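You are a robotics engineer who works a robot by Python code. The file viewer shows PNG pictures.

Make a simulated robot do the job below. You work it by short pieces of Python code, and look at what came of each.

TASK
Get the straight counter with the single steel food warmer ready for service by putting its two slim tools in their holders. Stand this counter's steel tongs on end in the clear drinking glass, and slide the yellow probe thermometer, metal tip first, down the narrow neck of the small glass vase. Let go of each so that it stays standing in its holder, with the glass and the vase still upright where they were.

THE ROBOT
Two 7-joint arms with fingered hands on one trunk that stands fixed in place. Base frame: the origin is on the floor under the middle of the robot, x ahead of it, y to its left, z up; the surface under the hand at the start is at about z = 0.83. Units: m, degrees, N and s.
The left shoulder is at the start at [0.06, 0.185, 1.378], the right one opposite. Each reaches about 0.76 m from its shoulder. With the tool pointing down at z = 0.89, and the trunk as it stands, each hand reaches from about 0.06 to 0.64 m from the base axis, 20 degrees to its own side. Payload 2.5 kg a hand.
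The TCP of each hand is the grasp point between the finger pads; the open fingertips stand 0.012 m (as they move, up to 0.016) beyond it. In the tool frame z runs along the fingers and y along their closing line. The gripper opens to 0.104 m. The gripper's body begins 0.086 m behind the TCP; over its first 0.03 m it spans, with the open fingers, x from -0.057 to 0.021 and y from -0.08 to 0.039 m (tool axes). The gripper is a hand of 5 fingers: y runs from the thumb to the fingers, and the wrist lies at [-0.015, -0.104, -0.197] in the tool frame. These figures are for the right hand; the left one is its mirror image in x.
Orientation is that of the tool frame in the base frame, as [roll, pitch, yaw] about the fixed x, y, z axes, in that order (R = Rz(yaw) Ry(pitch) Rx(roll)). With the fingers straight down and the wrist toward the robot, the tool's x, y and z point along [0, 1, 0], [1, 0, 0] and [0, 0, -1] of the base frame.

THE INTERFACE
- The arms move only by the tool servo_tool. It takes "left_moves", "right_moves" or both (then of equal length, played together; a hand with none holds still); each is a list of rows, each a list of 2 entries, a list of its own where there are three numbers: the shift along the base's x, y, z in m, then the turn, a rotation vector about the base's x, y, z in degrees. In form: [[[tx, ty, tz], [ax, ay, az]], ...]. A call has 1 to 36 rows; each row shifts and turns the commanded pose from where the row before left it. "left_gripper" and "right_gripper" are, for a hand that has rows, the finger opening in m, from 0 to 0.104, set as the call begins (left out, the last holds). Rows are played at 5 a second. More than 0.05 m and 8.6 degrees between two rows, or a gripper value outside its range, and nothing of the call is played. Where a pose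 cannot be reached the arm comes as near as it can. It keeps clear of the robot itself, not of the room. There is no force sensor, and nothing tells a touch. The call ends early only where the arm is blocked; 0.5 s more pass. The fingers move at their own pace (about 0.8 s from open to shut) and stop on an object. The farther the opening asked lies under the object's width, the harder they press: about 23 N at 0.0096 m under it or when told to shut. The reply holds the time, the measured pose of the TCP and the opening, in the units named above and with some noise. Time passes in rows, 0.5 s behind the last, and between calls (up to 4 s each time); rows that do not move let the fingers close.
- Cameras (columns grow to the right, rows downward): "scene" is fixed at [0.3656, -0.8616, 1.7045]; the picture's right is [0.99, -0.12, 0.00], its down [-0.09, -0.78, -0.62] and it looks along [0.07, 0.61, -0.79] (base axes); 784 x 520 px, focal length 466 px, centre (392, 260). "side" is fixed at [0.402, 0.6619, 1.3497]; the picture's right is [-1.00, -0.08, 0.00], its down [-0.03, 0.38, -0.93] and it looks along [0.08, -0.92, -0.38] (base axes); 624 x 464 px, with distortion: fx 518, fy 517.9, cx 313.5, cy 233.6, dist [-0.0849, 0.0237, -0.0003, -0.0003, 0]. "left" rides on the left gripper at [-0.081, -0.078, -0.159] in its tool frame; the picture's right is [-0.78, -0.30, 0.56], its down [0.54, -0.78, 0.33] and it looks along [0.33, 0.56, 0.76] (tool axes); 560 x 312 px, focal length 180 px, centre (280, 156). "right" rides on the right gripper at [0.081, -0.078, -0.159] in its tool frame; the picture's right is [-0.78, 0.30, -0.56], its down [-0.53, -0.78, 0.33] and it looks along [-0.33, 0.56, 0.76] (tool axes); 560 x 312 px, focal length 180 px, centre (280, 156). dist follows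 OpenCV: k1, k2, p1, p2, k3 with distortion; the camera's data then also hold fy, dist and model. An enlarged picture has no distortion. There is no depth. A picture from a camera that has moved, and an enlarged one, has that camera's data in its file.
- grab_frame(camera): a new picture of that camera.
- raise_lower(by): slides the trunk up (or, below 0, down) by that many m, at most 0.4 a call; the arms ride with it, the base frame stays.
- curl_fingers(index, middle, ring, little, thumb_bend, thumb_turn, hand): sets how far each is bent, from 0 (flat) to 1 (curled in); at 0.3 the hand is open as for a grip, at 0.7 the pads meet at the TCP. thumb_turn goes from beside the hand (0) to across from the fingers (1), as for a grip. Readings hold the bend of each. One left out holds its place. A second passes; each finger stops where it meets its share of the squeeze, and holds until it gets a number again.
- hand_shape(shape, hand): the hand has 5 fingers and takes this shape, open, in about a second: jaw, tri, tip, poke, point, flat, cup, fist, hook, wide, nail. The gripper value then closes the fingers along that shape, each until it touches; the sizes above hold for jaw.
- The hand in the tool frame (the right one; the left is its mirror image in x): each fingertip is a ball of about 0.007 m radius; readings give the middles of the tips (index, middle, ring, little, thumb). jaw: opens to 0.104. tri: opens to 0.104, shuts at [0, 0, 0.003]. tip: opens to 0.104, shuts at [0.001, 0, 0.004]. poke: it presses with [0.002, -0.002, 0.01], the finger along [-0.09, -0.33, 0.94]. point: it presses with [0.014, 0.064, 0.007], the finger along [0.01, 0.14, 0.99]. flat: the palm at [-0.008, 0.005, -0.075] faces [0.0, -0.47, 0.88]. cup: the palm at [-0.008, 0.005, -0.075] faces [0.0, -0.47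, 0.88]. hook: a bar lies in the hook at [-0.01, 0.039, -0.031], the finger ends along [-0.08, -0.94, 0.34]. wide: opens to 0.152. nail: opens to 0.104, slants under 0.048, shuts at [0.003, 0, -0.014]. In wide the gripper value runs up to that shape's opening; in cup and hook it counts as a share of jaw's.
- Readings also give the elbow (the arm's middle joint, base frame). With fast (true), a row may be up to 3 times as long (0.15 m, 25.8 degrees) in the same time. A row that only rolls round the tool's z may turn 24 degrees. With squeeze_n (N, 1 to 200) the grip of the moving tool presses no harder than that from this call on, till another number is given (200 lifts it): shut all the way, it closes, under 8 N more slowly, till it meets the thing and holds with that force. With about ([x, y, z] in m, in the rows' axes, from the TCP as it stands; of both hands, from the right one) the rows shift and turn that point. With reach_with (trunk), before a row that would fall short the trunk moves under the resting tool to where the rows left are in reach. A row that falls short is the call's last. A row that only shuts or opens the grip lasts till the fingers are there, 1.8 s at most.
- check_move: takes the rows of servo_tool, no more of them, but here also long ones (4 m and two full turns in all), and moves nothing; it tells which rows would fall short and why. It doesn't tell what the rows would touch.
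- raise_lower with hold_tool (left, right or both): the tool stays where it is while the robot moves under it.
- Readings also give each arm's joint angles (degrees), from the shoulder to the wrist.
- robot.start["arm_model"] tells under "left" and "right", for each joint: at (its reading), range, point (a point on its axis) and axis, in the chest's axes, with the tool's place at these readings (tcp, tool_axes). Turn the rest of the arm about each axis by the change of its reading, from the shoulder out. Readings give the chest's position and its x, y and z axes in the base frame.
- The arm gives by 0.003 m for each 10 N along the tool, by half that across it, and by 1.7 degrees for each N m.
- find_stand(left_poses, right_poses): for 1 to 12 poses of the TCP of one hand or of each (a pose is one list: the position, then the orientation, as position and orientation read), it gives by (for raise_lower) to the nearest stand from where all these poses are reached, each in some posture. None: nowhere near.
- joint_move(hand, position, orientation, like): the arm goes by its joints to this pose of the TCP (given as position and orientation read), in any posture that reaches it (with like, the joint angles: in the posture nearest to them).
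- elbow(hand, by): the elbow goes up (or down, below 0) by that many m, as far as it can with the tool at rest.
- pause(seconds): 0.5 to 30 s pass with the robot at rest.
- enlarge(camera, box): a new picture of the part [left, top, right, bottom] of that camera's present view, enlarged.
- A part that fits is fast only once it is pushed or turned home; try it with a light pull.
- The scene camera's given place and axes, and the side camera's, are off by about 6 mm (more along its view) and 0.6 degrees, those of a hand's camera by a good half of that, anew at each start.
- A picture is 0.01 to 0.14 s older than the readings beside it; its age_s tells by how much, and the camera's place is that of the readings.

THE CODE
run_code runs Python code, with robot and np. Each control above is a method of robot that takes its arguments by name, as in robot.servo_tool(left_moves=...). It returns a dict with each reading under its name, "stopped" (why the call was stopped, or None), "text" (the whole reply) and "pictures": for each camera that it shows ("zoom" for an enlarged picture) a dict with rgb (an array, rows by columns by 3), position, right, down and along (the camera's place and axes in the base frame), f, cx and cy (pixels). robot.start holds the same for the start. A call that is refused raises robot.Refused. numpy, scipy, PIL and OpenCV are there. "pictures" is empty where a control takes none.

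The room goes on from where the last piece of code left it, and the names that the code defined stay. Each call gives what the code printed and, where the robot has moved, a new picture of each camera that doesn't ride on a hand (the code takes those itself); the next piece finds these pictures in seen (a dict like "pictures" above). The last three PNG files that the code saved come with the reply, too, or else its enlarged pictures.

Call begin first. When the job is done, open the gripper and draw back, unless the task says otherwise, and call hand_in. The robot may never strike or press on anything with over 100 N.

Request:
begin()

```text
The code runs in /workdir/runs/start0.
time_s: 0.0
left_position: [0.5207, -0.0088, 1.23]
left_orientation: [180.0, -0.1, 90.1]
left_gripper_width: 0.1036
left_shape: jaw
left_bend: [0.3, 0.3, 0.3, 0.3, 0.3, 0.97]
left_fingertips: [[-0.0066, 0.058, 0.0033], [0.0114, 0.0578, 0.0038], [0.0275, 0.0598, 0.0004], [0.0434, 0.0577, -0.0191], [0.0007, -0.0586, 0.0017]]
left_joint angles: [87.4, 16.5, -76.4, 90.4, 52.3, -90.6, 69.1]
left_elbow: [0.3223, 0.2413, 1.3702]
right_position: [0.34, -0.4117, 1.0718]
right_orientation: [180.0, 0.0, 90.0]
right_gripper_width: 0.1037
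right_shape: jaw
right_bend: [0.3, 0.3, 0.3, 0.3, 0.3, 0.97]
right_fingertips: [[0.0053, 0.0576, 0.0029], [-0.0111, 0.059, 0.0034], [-0.0285, 0.0589, -0.0005], [-0.0429, 0.0575, -0.0189], [0.0005, -0.0591, 0.0023]]
right_joint angles: [-2.3, 114.8, -46.9, 115.5, 8.7, -6.6, 98.0]
right_elbow: [0.0793, -0.4339, 1.4761]
trunk travel left (down, up): [-0.773, 0.167]
chest position: [0.0009, 0.0007, 1.3777]
chest axes: [[1.0, 0.0, 0.0], [0.0, 1.0, 0.0], [0.0, 0.0, 1.0]]
at 0 s; pictures: scene, side
```

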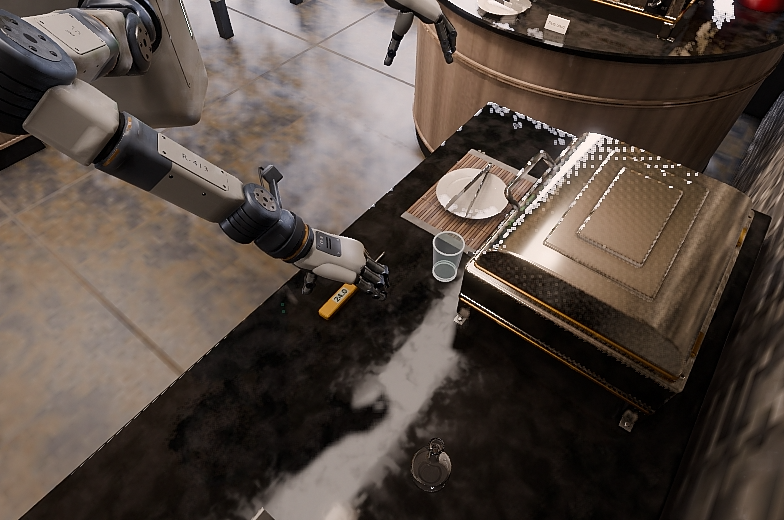

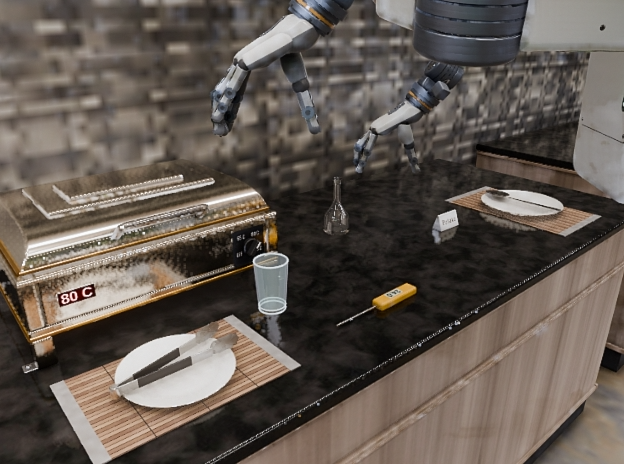

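```python
import numpy as np, json
from PIL import Image
print(robot.start.keys())
print(robot.start['arm_model'])
for k,p in robot.start['pictures'].items():
    print(k,{a:b for a,b in p.items() if a!='rgb'})
def save(p,name):
    Image.fromarray(p['rgb'] if isinstance(p,dict) else p).save(name)
z1=robot.enlarge(camera='scene',box=[400,130,540,290]); 
print(z1['text']); print({a:b for a,b in z1['pictures']['zoom'].items() if a!='rgb'}, z1['pictures']['zoom']['rgb'].shape)
z2=robot.enlarge(camera='side',box=[80,290,280,440])
z3=robot.enlarge(camera='side',box=[240,160,440,340])
```

```text
dict_keys(['stopped', 'text', 'time_s', 'left_position', 'left_orientation', 'left_gripper_width', 'left_shape', 'left_bend', 'left_fingertips', 'left_joint angles', 'left_elbow', 'right_position', 'right_orientation', 'right_gripper_width', 'right_shape', 'right_bend', 'right_fingertips', 'right_joint angles', 'right_elbow', 'trunk travel left (down, up)', 'chest position', 'chest axes', 'pictures', 'arm_model'])
{'left': {'at': [87.44, 16.48, -76.41, 90.39, 52.35, -90.6, 69.13], 'range': [[-66.0, 170.0], [-23.0, 147.0], [-147.0, 147.0], [2.0, 144.0], [-164.0, 164.0], [-115.0, 115.0], [-172.0, 172.0]], 'point': [[0.06, 0.1262, 0.0], [0.06, 0.185, 0.0], [0.1376, 0.208, -0.0035], [0.3244, 0.243, -0.0071], [0.3668, 0.1708, 0.0106], [0.4162, 0.0057, 0.0499], [0.4493, 0.0057, 0.006]], 'axis': [[0.0, -1.0, 0.0], [0.0447, 0.0, 0.999], [-0.9579, -0.2837, 0.0429], [0.0231, -0.2252, -0.974], [-0.2795, 0.934, -0.2226], [-0.7459, -0.3572, -0.5623], [-0.6017, -0.0009, 0.7987]], 'slides': [False, False, False, False, False, False, False], 'tcp': [0.5207, -0.0092, -0.1473], 'tool_axes': [[-0.0013, 1.0, 0.0001], [1.0, 0.0013, -0.0002], [-0.0002, 0.0001, -1.0]]}, 'right': {'at': [-2.27, 114.81, -46.92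, 115.51, 8.73, -6.62, 97.98], 'range': [[-66.0, 170.0], [-23.0, 147.0], [-147.0, 147.0], [2.0, 144.0], [-164.0, 164.0], [-115.0, 115.0], [-172.0, 172.0]], 'point': [[0.06, -0.1262, 0.0], [0.06, -0.185, 0.0], [0.0613, -0.2585, 0.034], [0.0776, -0.4362, 0.0994], [0.1322, -0.4457, 0.0342], [0.2357, -0.4255, -0.1077], [0.2688, -0.4255, -0.1516]], 'axis': [[0.0, -1.0, 0.0], [-0.9992, 0.0, 0.0396], [0.0166, -0.9077, 0.4192], [0.7544, 0.2866, 0.5906], [0.5851, 0.1144, -0.8029], [0.7908, 0.1389, 0.5961], [0.6019, 0.0003, -0.7986]], 'slides': [False, False, False, False, False, False, False], 'tcp': [0.3401, -0.4104, -0.305], 'tool_axes': [[-0.0002, 1.0, 0.0002], [1.0, 0.0002, 0.0001], [0.0001, 0.0002, -1.0]]}}
scene {'position': array([ 0.3656, -0.8616,  1.7045]), 'right': array([ 0.9931, -0.1175,  0.    ]), 'down': array([-0.0925, -0.7822, -0.6161]), 'along': array([ 0.0724,  0.6118, -0.7877]), 'f': 465.8, 'cx': 392.0, 'cy': 260.0, 'age_s': 0.103}
right {'position': array([ 0.261 , -0.3285,  1.23  ]), 'right': array([ 0.2964, -0.7766,  0.5558]), 'down': array([-0.7762, -0.535 , -0.3337]), 'along': array([ 0.5565, -0.3324, -0.7613]), 'f': 179.5, 'cx': 280.0, 'cy': 156.0, 'age_s': 0.103}
left {'position': array([ 0.4423, -0.0917,  1.3889]), 'right': array([-0.2947, -0.7768, -0.5566]), 'down': array([-0.7775,  0.5335, -0.3329]), 'along': array([ 0.5555,  0.3346, -0.7612]), 'f': 179.5, 'cx': 280.0, 'cy': 156.0, 'age_s': 0.107}
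side {'position': array([0.402 , 0.6619, 1.3497]), 'right': array([-0.9965, -0.0835,  0.    ]), 'down': array([-0.0314,  0.3751, -0.9265]), 'along': array([ 0.0774, -0.9232, -0.3764]), 'f': 518.0, 'cx': 313.5, 'cy': 233.6, 'fy': 517.9, 'dist': array([-0.0849,  0.0237, -0.0003, -0.0003,  0.    ]), 'model': 'radial', 'age_s': 0.106}
3.25 times; it has an f, cx and cy of its own
{'position': array([ 0.3656, -0.8616,  1.7045]), 'right': array([ 0.9931, -0.1175,  0.    ]), 'down': array([-0.0925, -0.7822, -0.6161]), 'along': array([ 0.0724,  0.6118, -0.7877]), 'f': 1513.8, 'cx': 138.5, 'cy': 422.5, 'age_s': 0.103} (520, 784, 3)
at 0 s; pictures: 002_zoom.png, 003_zoom.png, 004_zoom.png
```

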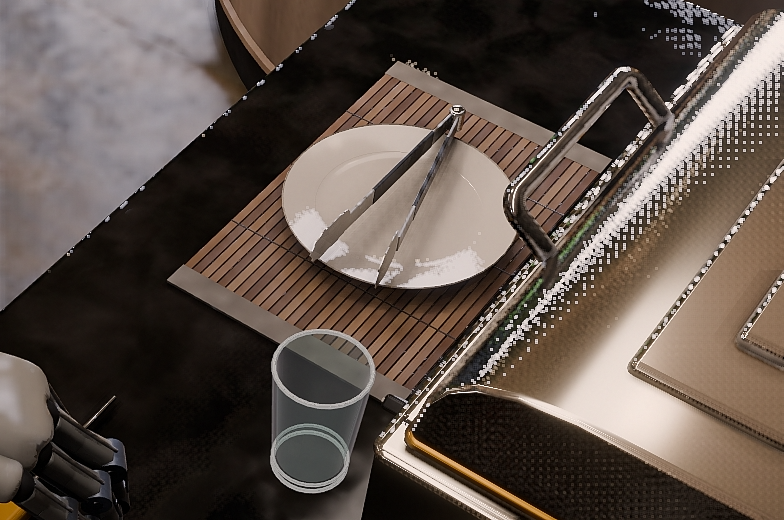

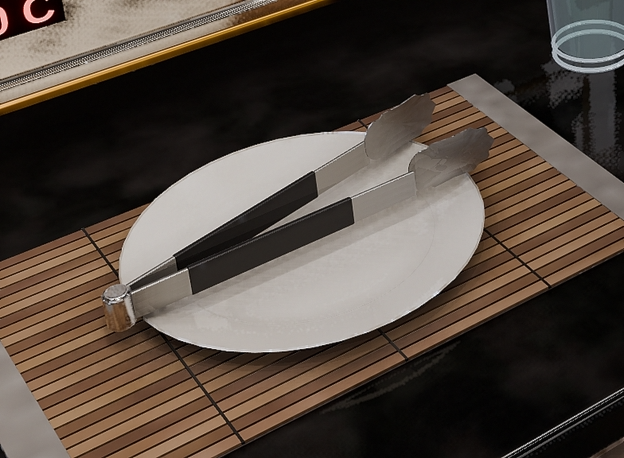

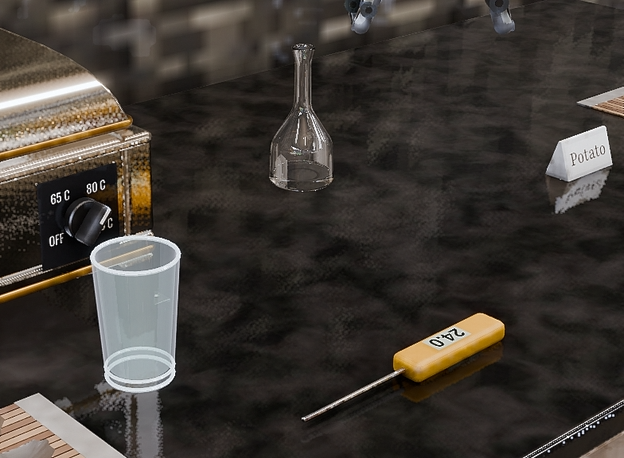

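```python
import cv2
from scipy.spatial.transform import Rotation as Rot
def ray(p,u,v):
    fx=p['f']; fy=p.get('fy',fx)
    if p.get('dist') is not None:
        K=np.array([[fx,0,p['cx']],[0,fy,p['cy']],[0,0,1]])
        x,y=cv2.undistortPoints(np.array([[[u,v]]],float),K,np.array(p['dist']))[0,0]
    else:
        x,y=(u-p['cx'])/fx,(v-p['cy'])/fy
    d=np.array(p['along'])+x*np.array(p['right'])+y*np.array(p['down'])
    return np.array(p['position']),d/np.linalg.norm(d)
def proj(p,X):
    d=np.array(X)-p['position']
    z=d@p['along']; x=d@p['right']/z; y=d@p['down']/z
    if p.get('dist') is not None:
        k1,k2,p1,p2,k3=p['dist']; r2=x*x+y*y
        s=1+k1*r2+k2*r2*r2+k3*r2**3
        x,y=x*s+2*p1*x*y+p2*(r2+2*x*x), y*s+p1*(r2+2*y*y)+2*p2*x*y
    return np.array([p['cx']+p['f']*x,p['cy']+p.get('fy',p['f'])*y])
def onz(p,u,v,z):
    o,d=ray(p,u,v); return o+d*(z-o[2])/d[2]
def tri(*obs):
    A=np.zeros((3,3));b=np.zeros(3);rs=[]
    for p,u,v in obs:
        o,d=ray(p,u,v); M=np.eye(3)-np.outer(d,d); A+=M;b+=M@o; rs.append((o,M))
    X=np.linalg.solve(A,b)
    return X,[round(float(np.linalg.norm(M@(X-o))),4) for o,M in rs]
np.set_printoptions(precision=4,suppress=True,linewidth=160)
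Z1=z1['pictures']['zoom'];Z2=z2['pictures']['zoom'];Z3=z3['pictures']['zoom']
print('hinge top',tri((Z1,457,109),(Z2,115,294)))
print('glass top',tri((Z1,323,369),(Z3,135,255)))
print('glass bottom',tri((Z1,310,466),(Z3,140,376)))
print('probe tip',tri((Z1,114,397),(Z3,303,419)))
print('tip A',tri((Z1,313,260),(Z2,490,143)))
print('tip B',tri((Z1,377,286),(Z2,433,106)))
z4=robot.enlarge(camera='side',box=[420,150,620,260])
z5=robot.enlarge(camera='scene',box=[380,420,480,510])
for c in ['left','right']:
    g=robot.grab_frame(camera=c); save(g['pictures'][c],c+'.png')
save(z4['pictures']['zoom'],'z4.png')
```

```text
hinge top (array([0.7445, 0.0883, 0.8659]), [0.0027, 0.0027])
glass top (array([ 0.5621, -0.2291,  0.9287]), [0.0026, 0.0026])
glass bottom (array([ 0.5622, -0.2312,  0.8221]), [0.003, 0.003])
probe tip (array([ 0.429 , -0.1595,  0.8338]), [0.0014, 0.0014])
tip A (array([ 0.5936, -0.0635,  0.8596]), [0.0024, 0.0024])
tip B (array([ 0.6359, -0.0977,  0.8608]), [0.0029, 0.0029])
at 0 s; pictures: left.png, right.png, z4.png
```

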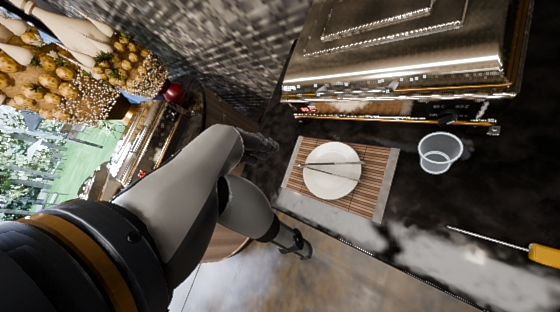

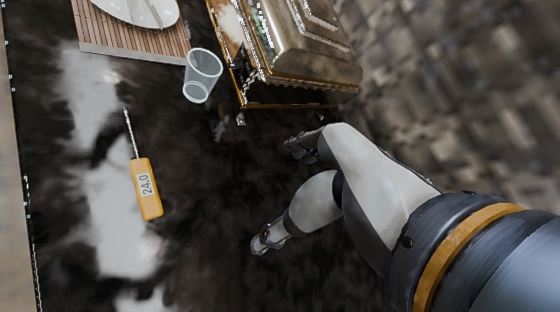

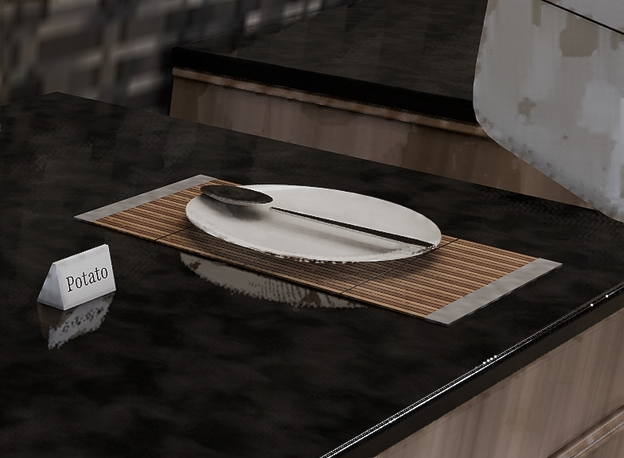

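```python
def zoom(cam,box,name=None):
    r=robot.enlarge(camera=cam,box=[int(b) for b in box]); p=r['pictures']['zoom']
    if name: save(p,name)
    return p
def zoomat(cam,X,half,name=None):
    g=robot.grab_frame(camera=cam)['pictures'][cam]
    u,v=proj(g,X); H,W=g['rgb'].shape[:2]
    hw=half; hh=half*H/W
    u=min(max(u,hw),W-hw); v=min(max(v,hh),H-hh)
    return zoom(cam,[u-hw,v-hh,u+hw,v+hh],name)
ZR=zoom('right',[60,100,240,230],'a.png')
ZS=zoom('side',[320,270,430,340],'b.png')
ZL=zoom('left',[430,210,560,285],'c.png')
```

```text
at 0 s; pictures: a.png, b.png, c.png
```

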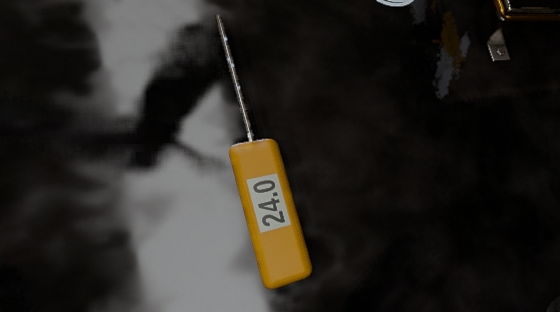

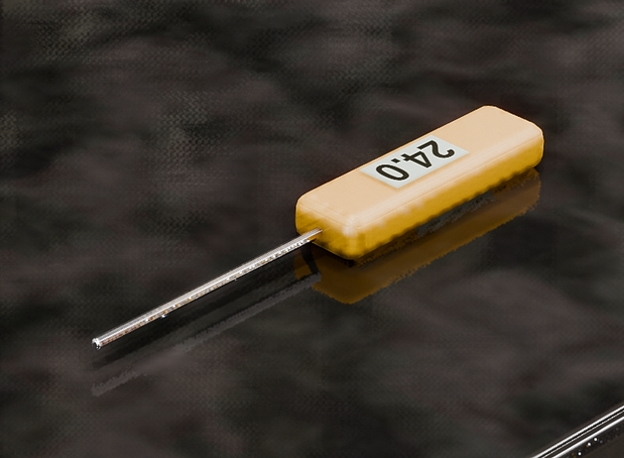

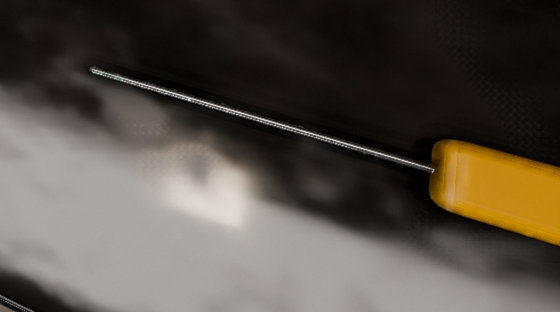

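```python
VS=zoom('scene',[385,425,480,500],'a.png')
VD=zoom('side',[295,168,380,240],'b.png')
GR=zoom('right',[160,40,260,110],'c.png')
```

```text
at 0 s; pictures: a.png, b.png, c.png
```

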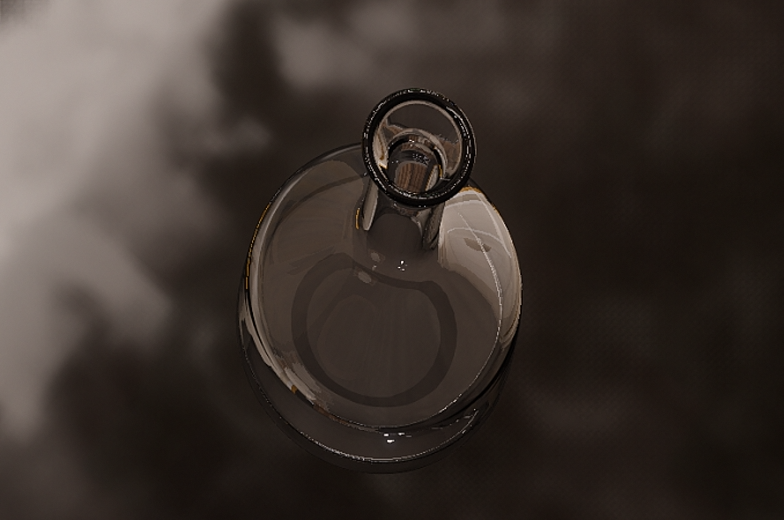

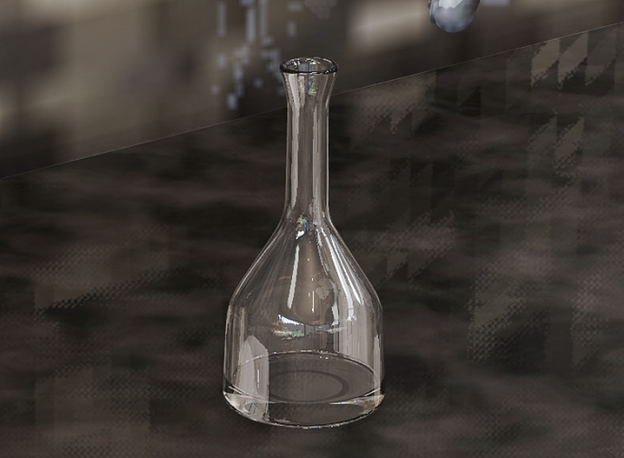

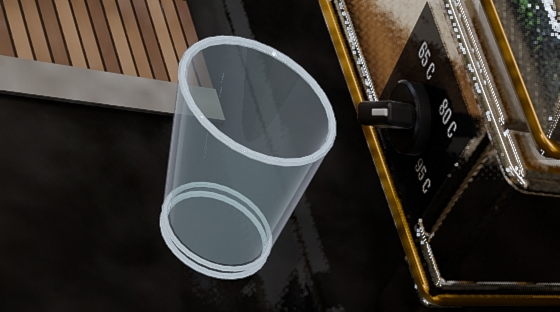

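```python
print('probe tip',tri((ZR,218,15),(ZS,96,344),(ZL,91,69)), tri((ZR,218,15),(ZL,91,69)))
print('probe root',tri((ZR,251,141),(ZS,320,232),(ZL,434,170)), tri((ZR,251,141),(ZL,434,170)))
print('handle end top',tri((ZR,288,280),(ZS,515,116)))
print('label corners', tri((ZR,247,180),(ZS,360,170)),tri((ZR,247,180),(ZS,397,188)),tri((ZR,276,174),(ZS,360,170)),tri((ZR,289,225),(ZS,432,135)),tri((ZR,260,233),(ZS,469,152)))
Vm,e=tri((VS,418,147),(VD,309,66)); print('vase mouth',Vm,e)
print('vase base',tri((VS,378,345),(VD,304,392)))
d=np.linalg.norm(Vm-VS['position']); 
print('mouth outer',(476-361)/VS['f']*((Vm-VS['position'])@VS['along']), 'inner',(463-373)/VS['f']*((Vm-VS['position'])@VS['along']))
zz=(Vm-VD['position'])@VD['along']
print('side: mouth',(338-280)/VD['f']*zz,'neck',(329-287)/VD['f']*zz,'body',(385-223)/VD['f']*zz)
Gt,e=tri((Z1,323,369),(Z3,135,255),(GR,257,100));print('glass top',Gt,e)
print('glass bot',tri((Z1,310,466),(Z3,140,376),(GR,214,238)))
print('glass d', (376-271)/Z1['f']*((Gt-Z1['position'])@Z1['along']),(349-270)/Z1['f']*((Gt-[0,0,.1]-Z1['position'])@Z1['along']))
```

```text
probe tip (array([ 0.4322, -0.161 ,  0.8346]), [0.005, 0.0055, 0.0012]) (array([ 0.4336, -0.1622,  0.8413]), [0.0013, 0.0013])
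probe root (array([ 0.3569, -0.2397,  0.835 ]), [0.0055, 0.0055, 0.0022]) (array([ 0.3589, -0.2401,  0.8448]), [0.0013, 0.0013])
handle end top (array([ 0.2825, -0.3171,  0.8412]), [0.0047, 0.0047])
label corners (array([ 0.3361, -0.257 ,  0.8474]), [0.002, 0.002]) (array([ 0.3298, -0.2553,  0.8435]), [0.005, 0.005]) (array([ 0.3422, -0.2672,  0.8437]), [0.005, 0.005]) (array([ 0.3147, -0.2957,  0.8435]), [0.0048, 0.0048]) (array([ 0.3022, -0.2839,  0.8433]), [0.0048, 0.0048])
vase mouth [ 0.4539 -0.6577  0.9718] [0.0037, 0.0037]
vase base (array([ 0.4538, -0.6633,  0.8239]), [0.0037, 0.0037])
mouth outer 0.025223414816098483 inner 0.019740063769120554
side: mouth 0.0240653631776168 neck 0.017426642301032854 body 0.06721704887541244
glass top [ 0.563  -0.2296  0.9301] [0.0014, 0.0041, 0.0028]
glass bot (array([ 0.5635, -0.2307,  0.824 ]), [0.0017, 0.0049, 0.0039])
glass d 0.07011970620248982 0.056867465908542976
at 0 s; pictures: none, as the robot has not moved
```

```python
WS=zoom('scene',[430,120,620,330],'a.png')
WD=zoom('side',[80,170,300,330],'b.png')
WL=zoom('left',[270,60,510,195],'c.png')
```

```text
at 0 s; pictures: a.png, b.png, c.png
```

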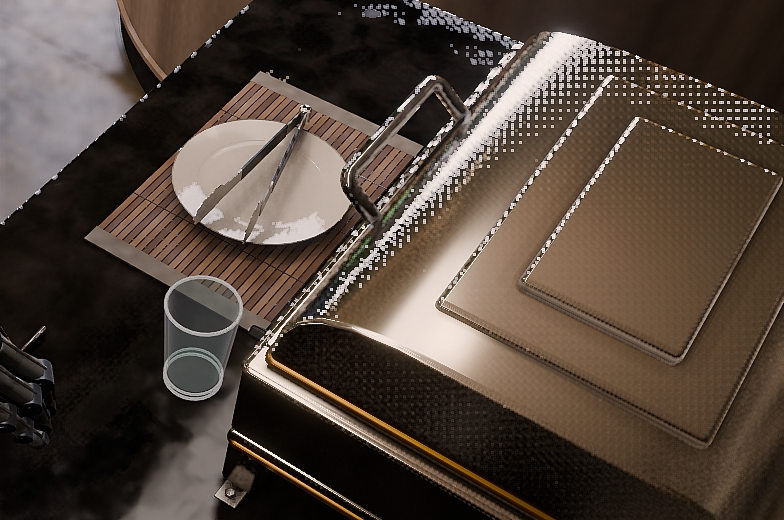

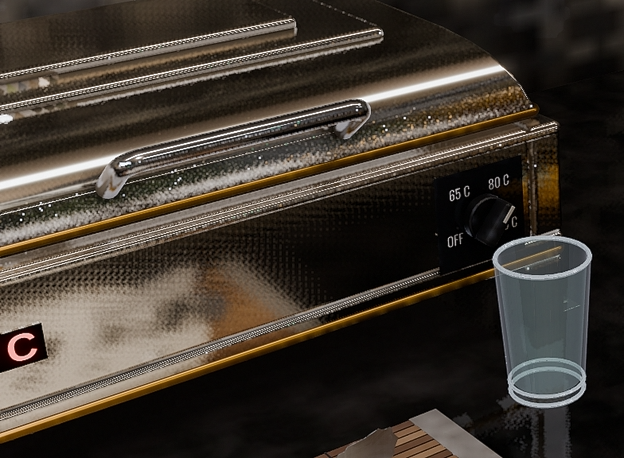

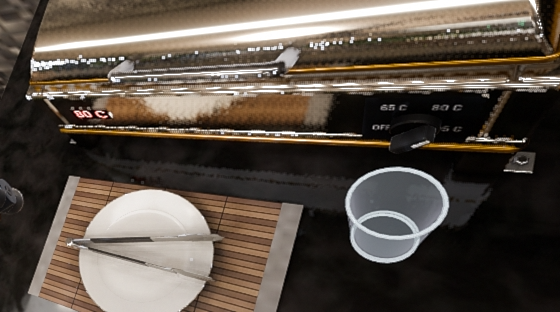

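```python
print('handle R corner',tri((WS,348,180),(WD,362,105),(WL,280,70)))
print('handle L corner',tri((WS,435,80),(WD,120,164),(WL,116,77)))
print('handle R root',tri((WS,378,226),(WD,342,130),(WL,291,55)))
print('handle L root',tri((WS,464,120),(WD,105,188),(WL,125,67)))
print('corner top',tri((WS,246,365),(WD,556,125)))
print('knob',tri((WD,505,220),(WL,410,143),(GR,362,112)))
print('lid top corner',tri((WS,437,303),(WD,383,32)))
print('foot',tri((WS,231,492),(WL,520,161),(GR,0,0)) if 0 else tri((WS,231,492),(WL,520,161),(ZR,498,49)))
print('hinge',tri((Z1,457,109),(Z2,115,294),(WL,72,243)))
print('tips',tri((Z1,313,260),(Z2,490,143),(WL,213,281)),tri((Z1,377,286),(Z2,433,106),(WL,222,237)))
print('glass',tri((Z1,323,369),(Z3,135,255),(GR,257,100),(WL,397,203)),tri((GR,257,100),(WL,397,203)))
AM=robot.start['arm_model']
def fk(hand,q,chest=np.array([0.0009,0.0007,1.3777]),full=False):
    m=AM[hand]; R=np.eye(3); t=np.zeros(3); pts=[]
    for i in range(7):
        a=np.array(m['axis'][i]);a=a/np.linalg.norm(a); p=np.array(m['point'][i])
        pts.append(R@p+t+chest)
        Ri=Rot.from_rotvec(a*np.radians(q[i]-m['at'][i])).as_matrix()
        t=t+R@(p-Ri@p); R=R@Ri
    P=R@np.array(m['tcp'])+t+chest; Rt=R@np.array(m['tool_axes']).T
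    return (P,Rt,pts) if full else (P,Rt)
from scipy.optimize import least_squares
def ik(hand,P,R,q0,chest=np.array([0.0009,0.0007,1.3777]),w=1e-3):
    rg=np.array(AM[hand]['range']); q0=np.clip(q0,rg[:,0]+2.1,rg[:,1]-2.1)
    def f(q):
        p,r=fk(hand,q,chest)
        return np.r_[(p-P)*10,Rot.from_matrix(r@R.T).as_rotvec(),w*np.radians(q-q0)]
    s=least_squares(f,q0,bounds=(rg[:,0]+2,rg[:,1]-2))
    p,r=fk(hand,s.x,chest)
    return s.x,np.linalg.norm(p-P),np.degrees(np.linalg.norm(Rot.from_matrix(r@R.T).as_rotvec()))
def Rxz(x,z):
    z=np.array(z,float);z/=np.linalg.norm(z);x=np.array(x,float);x-=z*(x@z);x/=np.linalg.norm(x)
    return np.c_[x,np.cross(z,x),z]
def rpy(R): return Rot.from_matrix(R).as_euler('xyz',degrees=True).tolist()
def Rof(o): return Rot.from_euler('xyz',o,degrees=True).as_matrix()
print(fk('left',AM['left']['at']))
```

```text
handle R corner (array([ 0.6739, -0.2086,  1.0453]), [0.0042, 0.0038, 0.0012])
handle L corner (array([ 0.7855, -0.0973,  1.045 ]), [0.0048, 0.0038, 0.0037])
handle R root (array([ 0.6982, -0.2343,  1.017 ]), [0.0031, 0.0042, 0.0011])
handle L root (array([ 0.8113, -0.1171,  1.019 ]), [0.0023, 0.0047, 0.0027])
corner top (array([ 0.5682, -0.3393,  0.986 ]), [0.0034, 0.0034])
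knob (array([ 0.596 , -0.2682,  0.9398]), [0.0044, 0.0059, 0.0025])
lid top corner (array([ 0.699 , -0.3501,  1.0532]), [0.0052, 0.0052])
foot (array([ 0.5723, -0.3598,  0.8341]), [0.0024, 0.0023, 0.004])
hinge (array([0.7448, 0.0844, 0.8648]), [0.0048, 0.0028, 0.0042])
tips (array([ 0.5949, -0.0626,  0.86  ]), [0.0011, 0.0039, 0.003]) (array([ 0.6371, -0.0982,  0.8612]), [0.0017, 0.0041, 0.0025])
glass (array([ 0.5627, -0.231 ,  0.9308]), [0.0016, 0.0045, 0.0027, 0.0023]) (array([ 0.5611, -0.2314,  0.9363]), [0.0004, 0.0004])
(array([ 0.5216, -0.0085,  1.2304]), array([[-0.0013,  1.    , -0.0002],
       [ 1.    ,  0.0013,  0.0001],
       [ 0.0001, -0.0002, -1.    ]]))
at 0 s; pictures: none, as the robot has not moved
```

```python
Hg=np.array([0.7448,0.0844,0.858]); Tm=np.array([0.616,-0.0804,0.858])
ax=(Hg-Tm); print(np.linalg.norm(ax)); ax/=np.linalg.norm(ax); print(ax)
for n,(u,v) in dict(bl0=(190,280),bl1=(352,210),st1=(413,187),tip=(490,143)).items():
    P=onz(Z2,u,v,0.858); print(n,P,(Hg-P)@ax)
def tiltR(R,axis,deg): return R@Rot.from_rotvec(np.radians(deg)*np.array(axis,float)).as_matrix()
R0=Rxz(ax,[0,0,-1])
for L in [0.148]:
  for tilt in [0,-5,-10,-15,-20]:
    Rp=tiltR(R0,[1,0,0],tilt); P=Hg-L*ax
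    out=robot.find_stand(left_poses=[list(P)+rpy(Rp),list(P+[0,0,0.08])+rpy(Rp)])
    print(tilt,Rp[:,2],out['text'])
    for dz in [-0.2,-0.3]:
        print('   ',dz,ik('left',P,Rp,AM['left']['at'],chest=np.array([0,0,1.3777+dz])))
r=robot.hand_shape(shape='tri',hand='left'); print(r['text'])
```

```text
0.2091613731069865
[0.6158 0.7879 0.    ]
bl0 [0.7142 0.0669 0.858 ] 0.03265402715886648
bl1 [0.6511 0.0037 0.858 ] 0.12126881306936045
st1 [ 0.6242 -0.0194  0.858 ] 0.15606285600733277
tip [ 0.5916 -0.0649  0.858 ] 0.21198952212651645
0 [ 0.  0. -1.] by: None
    -0.2 (array([ 73.0254, -11.5404, -57.6336,   8.6257,  67.9585, -38.9383, -26.6454]), np.float64(0.005613670056557361), np.float64(5.277636767162439))
    -0.3 (array([ 85.0491, -11.5422, -61.192 ,   8.617 ,  73.5129, -52.8931, -23.3458]), np.float64(0.0016776223077687702), np.float64(1.8905467087879229))
-5 [ 0.0687 -0.0537 -0.9962] by: None
    -0.2 (array([ 72.4601, -10.6063, -58.2397,   8.6188,  73.6238, -37.2058, -31.1224]), np.float64(0.002428186036202801), np.float64(2.2285584425117637))
    -0.3 (array([ 80.1412,  -2.7933, -62.5726,  26.7822,  70.5665, -52.1624, -14.8195]), np.float64(5.625535495262224e-07), np.float64(0.0006155000869384485))
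-10 [ 0.1368 -0.1069 -0.9848] by: None
    -0.2 (array([ 68.9363,  -5.0734, -59.7565,  19.2567,  73.6454, -35.8446, -27.8162]), np.float64(1.271195794576406e-06), np.float64(0.0011188023148464429))
    -0.3 (array([ 76.6873,   4.3457, -65.6403,  40.3861,  69.4618, -47.5799,  -7.9075]), np.float64(2.864148082294154e-07), np.float64(0.000335252292737266))
-15 [ 0.2039 -0.1594 -0.9659] by: -0.3
    -0.2 (array([ 65.1425,   2.0094, -64.6595,  32.5843,  73.0171, -30.7353, -20.5866]), np.float64(5.454798447725475e-07), np.float64(0.0005478429693197972))
    -0.3 (array([ 74.4263,   9.3144, -68.1286,  48.8664,  68.4496, -41.8041,  -3.3511]), np.float64(2.1798600202546534e-07), np.float64(0.00028949178864258))
-20 [ 0.2695 -0.2106 -0.9397] by: -0.3
    -0.2 (array([ 62.7455,   6.1488, -67.3779,  39.2773,  73.9755, -24.5576, -18.4855]), np.float64(4.727194422526149e-07), np.float64(0.0005682650551654763))
    -0.3 (array([ 72.9623,  13.3564, -71.2076,  54.985 ,  67.3747, -35.0671,   0.8192]), np.float64(1.937388721624036e-07), np.float64(0.00029814589744802875))
time_s: 0.9
left_position: [0.5206, -0.0087, 1.23]
left_orientation: [180.0, -0.1, 90.1]
left_gripper_width: 0.1021
left_shape: tri
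left_bend: [0.31, 0.3, 0.92, 0.92, 0.3, 0.97]
left_fingertips: [[-0.0087, 0.0582, 0.0023], [0.0093, 0.0583, 0.0047], [0.0253, -0.0079, -0.0496], [0.0372, -0.0082, -0.0564], [0.0007, -0.0586, 0.0017]]
left_joint angles: [87.4, 16.5, -76.4, 90.4, 52.3, -90.6, 69.2]
left_elbow: [0.3223, 0.2413, 1.3702]
right_position: [0.34, -0.4117, 1.0718]
right_orientation: [180.0, 0.0, 90.0]
right_gripper_width: 0.1037
right_shape: jaw
right_bend: [0.3, 0.3, 0.3, 0.3, 0.3, 0.97]
right_fingertips: [[0.0053, 0.0576, 0.0029], [-0.0111, 0.059, 0.0034], [-0.0285, 0.0589, -0.0005], [-0.0429, 0.0575, -0.0189], [0.0005, -0.0591, 0.0023]]
right_joint angles: [-2.3, 114.8, -46.9, 115.5, 8.7, -6.6, 98.0]
right_elbow: [0.0793, -0.4339, 1.4761]
trunk travel left (down, up): [-0.773, 0.167]
chest position: [0.0009, 0.0007, 1.3777]
chest axes: [[1.0, 0.0, 0.0], [0.0, 1.0, 0.0], [0.0, 0.0, 1.0]]
at 1 s; pictures: scene, side
```

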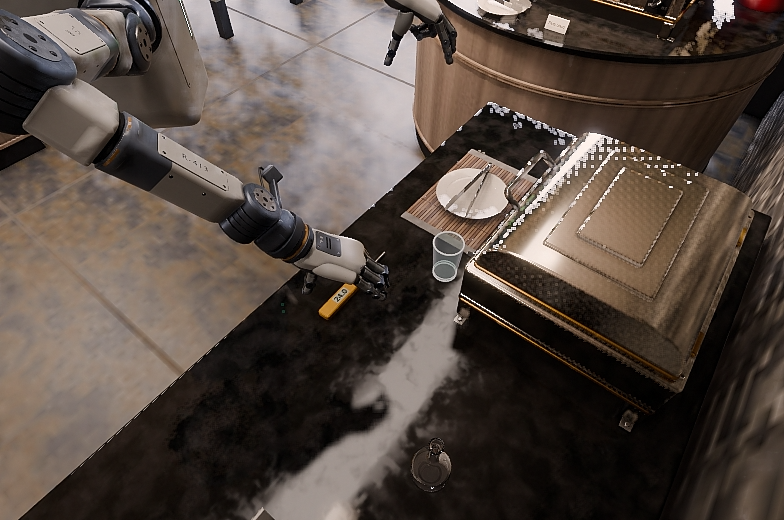

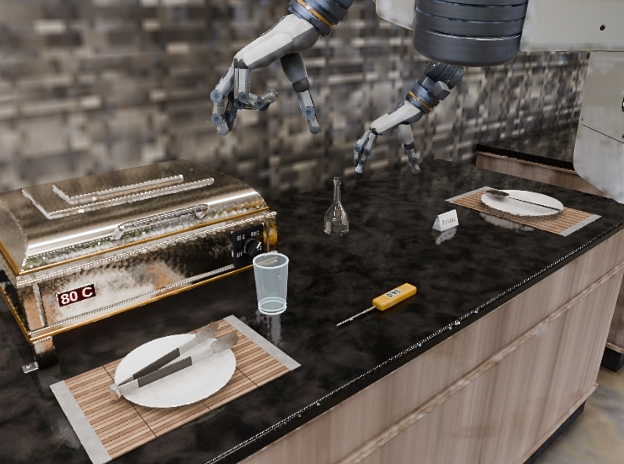

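```python
ST={}
def upd(r):
    ST.update({k:v for k,v in r.items() if k not in('pictures','text')}); return r
def show(h=None):
    for hh in ([h] if h else ['left','right']):
        print(hh,ST[hh+'_position'],ST[hh+'_orientation'],'w',ST[hh+'_gripper_width'],'q',ST[hh+'_joint angles'],'elbow',ST[hh+'_elbow'])
    print('chest',ST['chest position'],'stopped',ST['stopped'],'t',ST['time_s'])
def pose(h): return np.array(ST[h+'_position']),Rof(ST[h+'_orientation'])
def rows_to(h,P,R=None,step=0.02,astep=5,frm=None,nmin=1):
    P0,R0=frm if frm else pose(h)
    if R is None: R=R0
    d=np.array(P)-P0; rv=Rot.from_matrix(R@R0.T).as_rotvec(degrees=True)
    n=int(max(nmin,np.ceil(np.linalg.norm(d)/step),np.ceil(np.linalg.norm(rv)/astep)))
    return [[(d/n).tolist(),(rv/n).tolist()] for _ in range(n)]
def play(h,rows,**kw):
    for i in range(0,len(rows),36):
        r=upd(robot.servo_tool(**{h+'_moves':rows[i:i+36]},**kw))
        if r['stopped']: print('STOPPED',r['stopped'],r['text'][:400]); break
    return r
def goto(h,P,R=None,step=0.02,astep=5,**kw):
    r=play(h,rows_to(h,P,R,step,astep),**kw)
    p,rr=pose(h); print('err',p-np.array(P), None if R is None else np.degrees(Rot.from_matrix(rr@R.T).magnitude()).round(2))
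    return r
def grab(c,name=None):
    p=robot.grab_frame(camera=c)['pictures'][c]
    if name: save(p,name)
    return p
upd(r)
print([ (u,v,onz(robot.start['pictures']['scene'],u,v,0.83)) for u,v in [(20,518),(300,272),(487,103)]])
r=upd(robot.raise_lower(by=-0.14,hold_tool='right')); show()
```

```text
[(20, 518, array([-0.2324, -0.6506,  0.83  ])), (300, 272, array([ 0.2283, -0.1925,  0.83  ])), (487, 103, array([0.8271, 0.4221, 0.83  ]))]
left [0.5205, -0.0102, 1.2228] [180.0, -0.1, 90.1] w 0.1021 q [87.3, 16.5, -76.8, 90.5, 52.2, -90.3, 69.4] elbow [0.3245, 0.2421, 1.3642]
right [0.3401, -0.4115, 1.0722] [180.0, 0.0, 90.0] w 0.1037 q [-1.8, 116.0, -47.0, 116.1, 9.6, -6.1, 97.9] elbow [0.0774, -0.4338, 1.476]
chest [0.0001, 0.0011, 1.3719] stopped None t 1.6
at 2 s; pictures: scene, side
```

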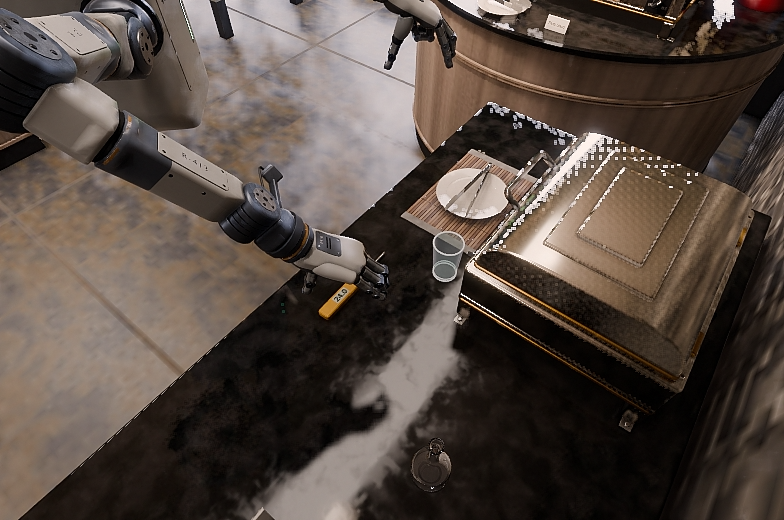

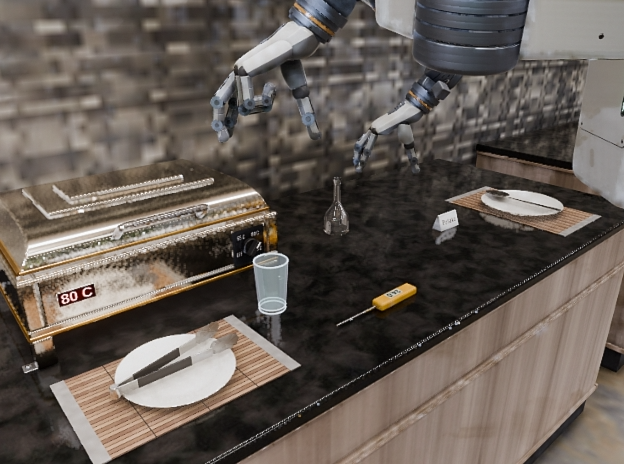

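```python
print(r['text'])
```

```text
time_s: 1.6
left_position: [0.5205, -0.0102, 1.2228]
left_orientation: [180.0, -0.1, 90.1]
left_gripper_width: 0.1021
left_shape: tri
left_bend: [0.31, 0.3, 0.95, 0.96, 0.3, 0.97]
left_fingertips: [[-0.0087, 0.0582, 0.0023], [0.0093, 0.0583, 0.0047], [0.0253, -0.0071, -0.0546], [0.0357, -0.0088, -0.0619], [0.0, -0.0601, 0.0022]]
left_joint angles: [87.3, 16.5, -76.8, 90.5, 52.2, -90.3, 69.4]
left_elbow: [0.3245, 0.2421, 1.3642]
right_position: [0.3401, -0.4115, 1.0722]
right_orientation: [180.0, 0.0, 90.0]
right_gripper_width: 0.1037
right_shape: jaw
right_bend: [0.3, 0.3, 0.3, 0.3, 0.3, 0.97]
right_fingertips: [[0.0053, 0.0576, 0.0029], [-0.0111, 0.059, 0.0034], [-0.0285, 0.0589, -0.0005], [-0.0429, 0.0575, -0.0189], [0.0005, -0.0591, 0.0023]]
right_joint angles: [-1.8, 116.0, -47.0, 116.1, 9.6, -6.1, 97.9]
right_elbow: [0.0774, -0.4338, 1.476]
right hand out of reach, approached as far as the arm can: row 1
trunk travel left (down, up): [-0.764, 0.176]
chest position: [0.0001, 0.0011, 1.3719]
chest axes: [[1.0, 0.0, 0.0], [0.0, 1.0, -0.0001], [0.0, 0.0001, 1.0]]
at 2 s; pictures: none, as the robot has not moved
```

```python
c=robot.check_move(right_moves=[[[0,0,0.02],[0,0,0]]]*14); print(c['text'])
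c=robot.check_move(right_moves=[[[0.005,0,0.02],[0,0,0]]]*14); print(c['text'])
```

```text
every row is in reach
right fingertips at the last pose, as now bent (base frame): [[0.398, -0.404, 1.35], [0.399, -0.421, 1.349], [0.399, -0.438, 1.353], [0.397, -0.453, 1.372], [0.281, -0.41, 1.351]]
every row is in reach
right fingertips at the last pose, as now bent (base frame): [[0.468, -0.404, 1.35], [0.469, -0.421, 1.349], [0.469, -0.438, 1.353], [0.467, -0.453, 1.372], [0.351, -0.41, 1.351]]
at 2 s; pictures: scene, side
```

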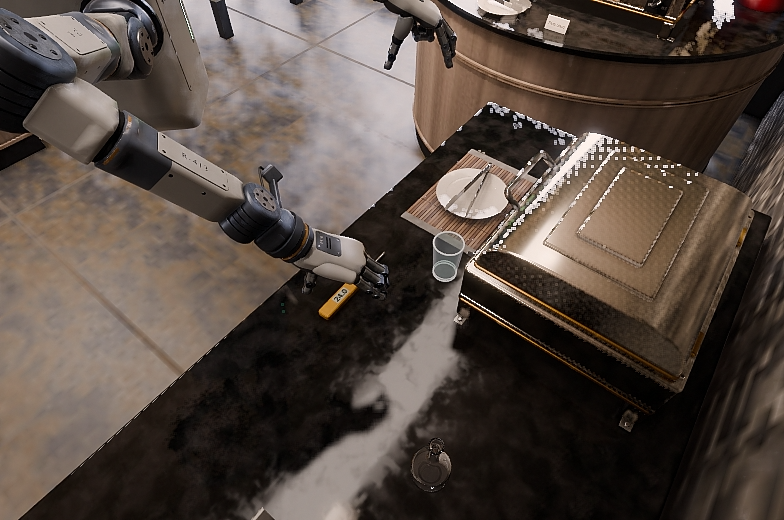

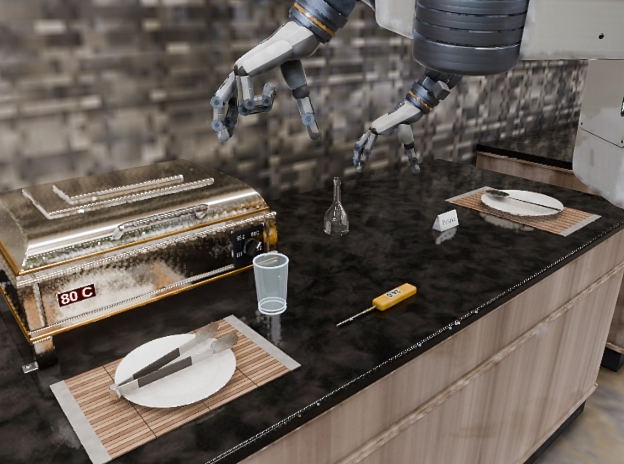

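```python
goto('right',[0.34,-0.43,1.34]); show()
r=upd(robot.raise_lower(by=-0.13)); show()
```

```text
err [0.0005 0.0008 0.0011] None
left [0.5205, -0.0102, 1.2226] [180.0, -0.1, 90.1] w 0.1021 q [87.4, 16.5, -76.7, 90.5, 52.3, -90.4, 69.3] elbow [0.3231, 0.244, 1.3611]
right [0.3405, -0.4292, 1.3411] [180.0, 0.0, 90.0] w 0.1036 q [58.5, 109.8, -32.0, 104.9, 105.8, -76.7, 4.0] elbow [-0.0007, -0.4463, 1.4302]
chest [0.0008, -0.0008, 1.3711] stopped None t 7.2
left [0.5201, -0.0093, 1.0927] [180.0, -0.1, 90.1] w 0.1021 q [87.8, 16.5, -76.3, 90.3, 52.6, -90.8, 69.0] elbow [0.3247, 0.2456, 1.2321]
right [0.34, -0.4288, 1.2102] [180.0, 0.0, 90.0] w 0.1036 q [57.2, 109.7, -30.4, 104.4, 106.1, -77.1, 4.1] elbow [0.0027, -0.4472, 1.2981]
chest [0.0002, 0.0001, 1.237] stopped None t 9.4
at 9 s; pictures: scene, side
```

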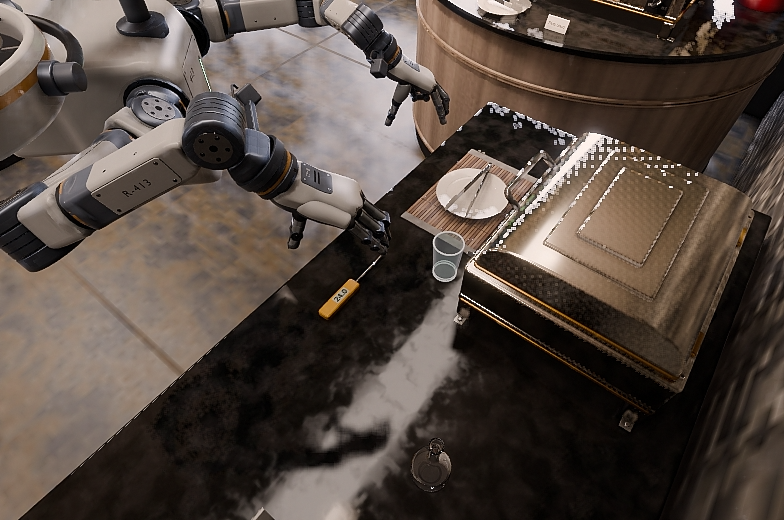

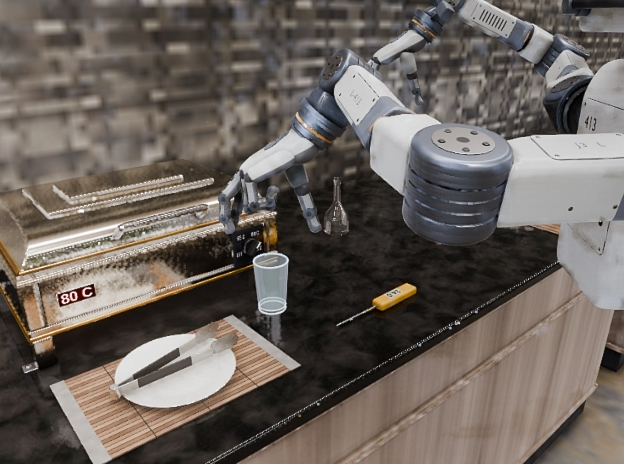

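```python
TC=Hg-0.105*ax
LA=zoomat('left',TC,75,'a.png'); LAg=zoomat('left',[0.562,-0.231,0.885],65)
r=upd(robot.raise_lower(by=-0.135)); show()
LB=zoomat('left',TC,85,'b.png'); LBg=zoomat('left',[0.562,-0.231,0.885],90)
grab('left','c.png')
```

```text
left [0.5209, -0.0094, 0.957] [180.0, -0.1, 90.1] w 0.1021 q [87.4, 16.5, -76.5, 90.5, 52.3, -90.5, 69.2] elbow [0.3228, 0.242, 1.0981]
right [0.3412, -0.4285, 1.0748] [180.0, 0.0, 90.0] w 0.1036 q [58.0, 109.8, -31.6, 104.8, 105.9, -76.6, 4.1] elbow [0.0002, -0.4447, 1.1642]
chest [0.0003, 0.0008, 1.1056] stopped None t 11.6
at 12 s; pictures: scene, side, a.png, b.png, c.png
```

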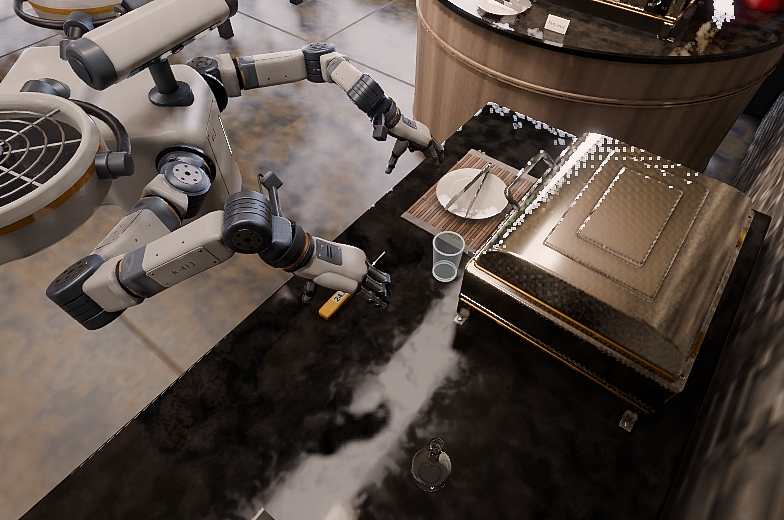

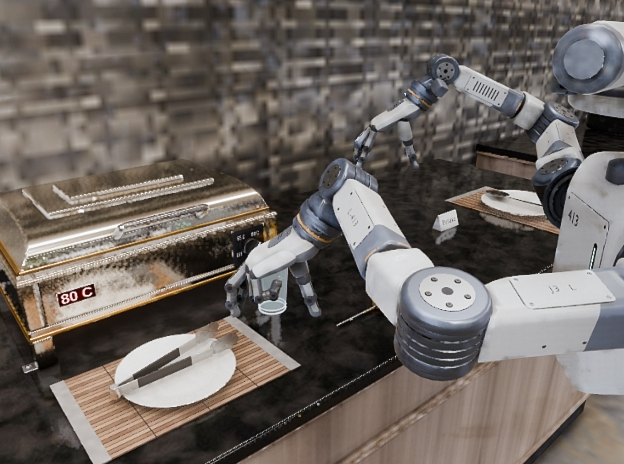

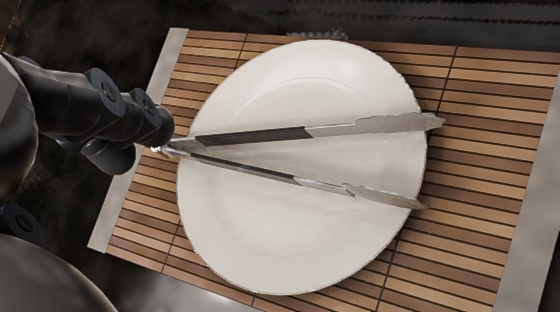

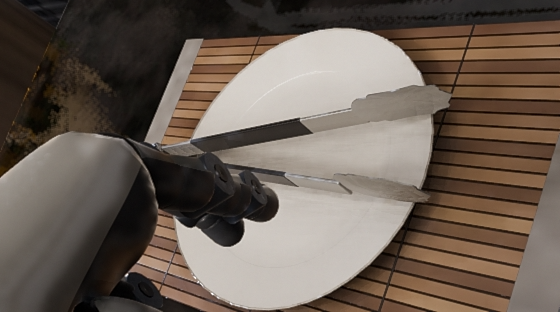

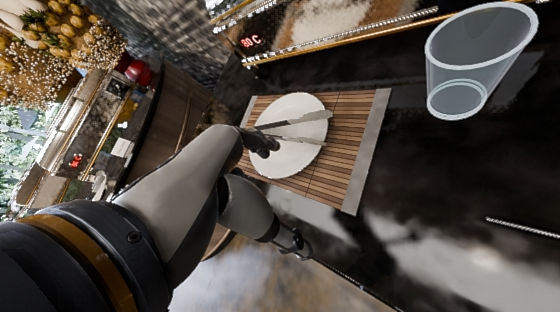

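```python
Rp=tiltR(R0,[1,0,0],-9); Pp=Hg-0.14*ax
rows=rows_to('left',Pp+[0,0,0.075],Rp,step=0.015,astep=4)
c=robot.check_move(left_moves=rows+[[[0,0,-0.015],[0,0,0]]]*5); print(c['text'])
if 'every row' in c['text']:
    goto('left',Pp+[0,0,0.075],Rp,step=0.015,astep=4,left_gripper=0.075); show('left')
    LC=zoomat('left',TC,105,'a.png'); grab('left','b.png'); DC=zoom('side',[90,270,260,420],'c.png')
```

```text
every row is in reach
left fingertips at the last pose, as now bent (base frame): [[0.699, -0.069, 0.864], [0.711, -0.055, 0.863], [0.662, 0.003, 0.911], [0.667, 0.013, 0.918], [0.612, 0.01, 0.846]]
err [-0.001  -0.0025  0.0001] 0.28
left [0.6576, -0.0284, 0.9331] [171.2, 0.2, 52.0] w 0.0763 q [83.5, 3.3, -66.4, 36.7, 74.4, -52.8, -9.5] elbow [0.3317, 0.1828, 1.0816]
chest [0.0003, 0.0006, 1.1055] stopped None t 14.0
at 14 s; pictures: scene, side, a.png, b.png, c.png
```

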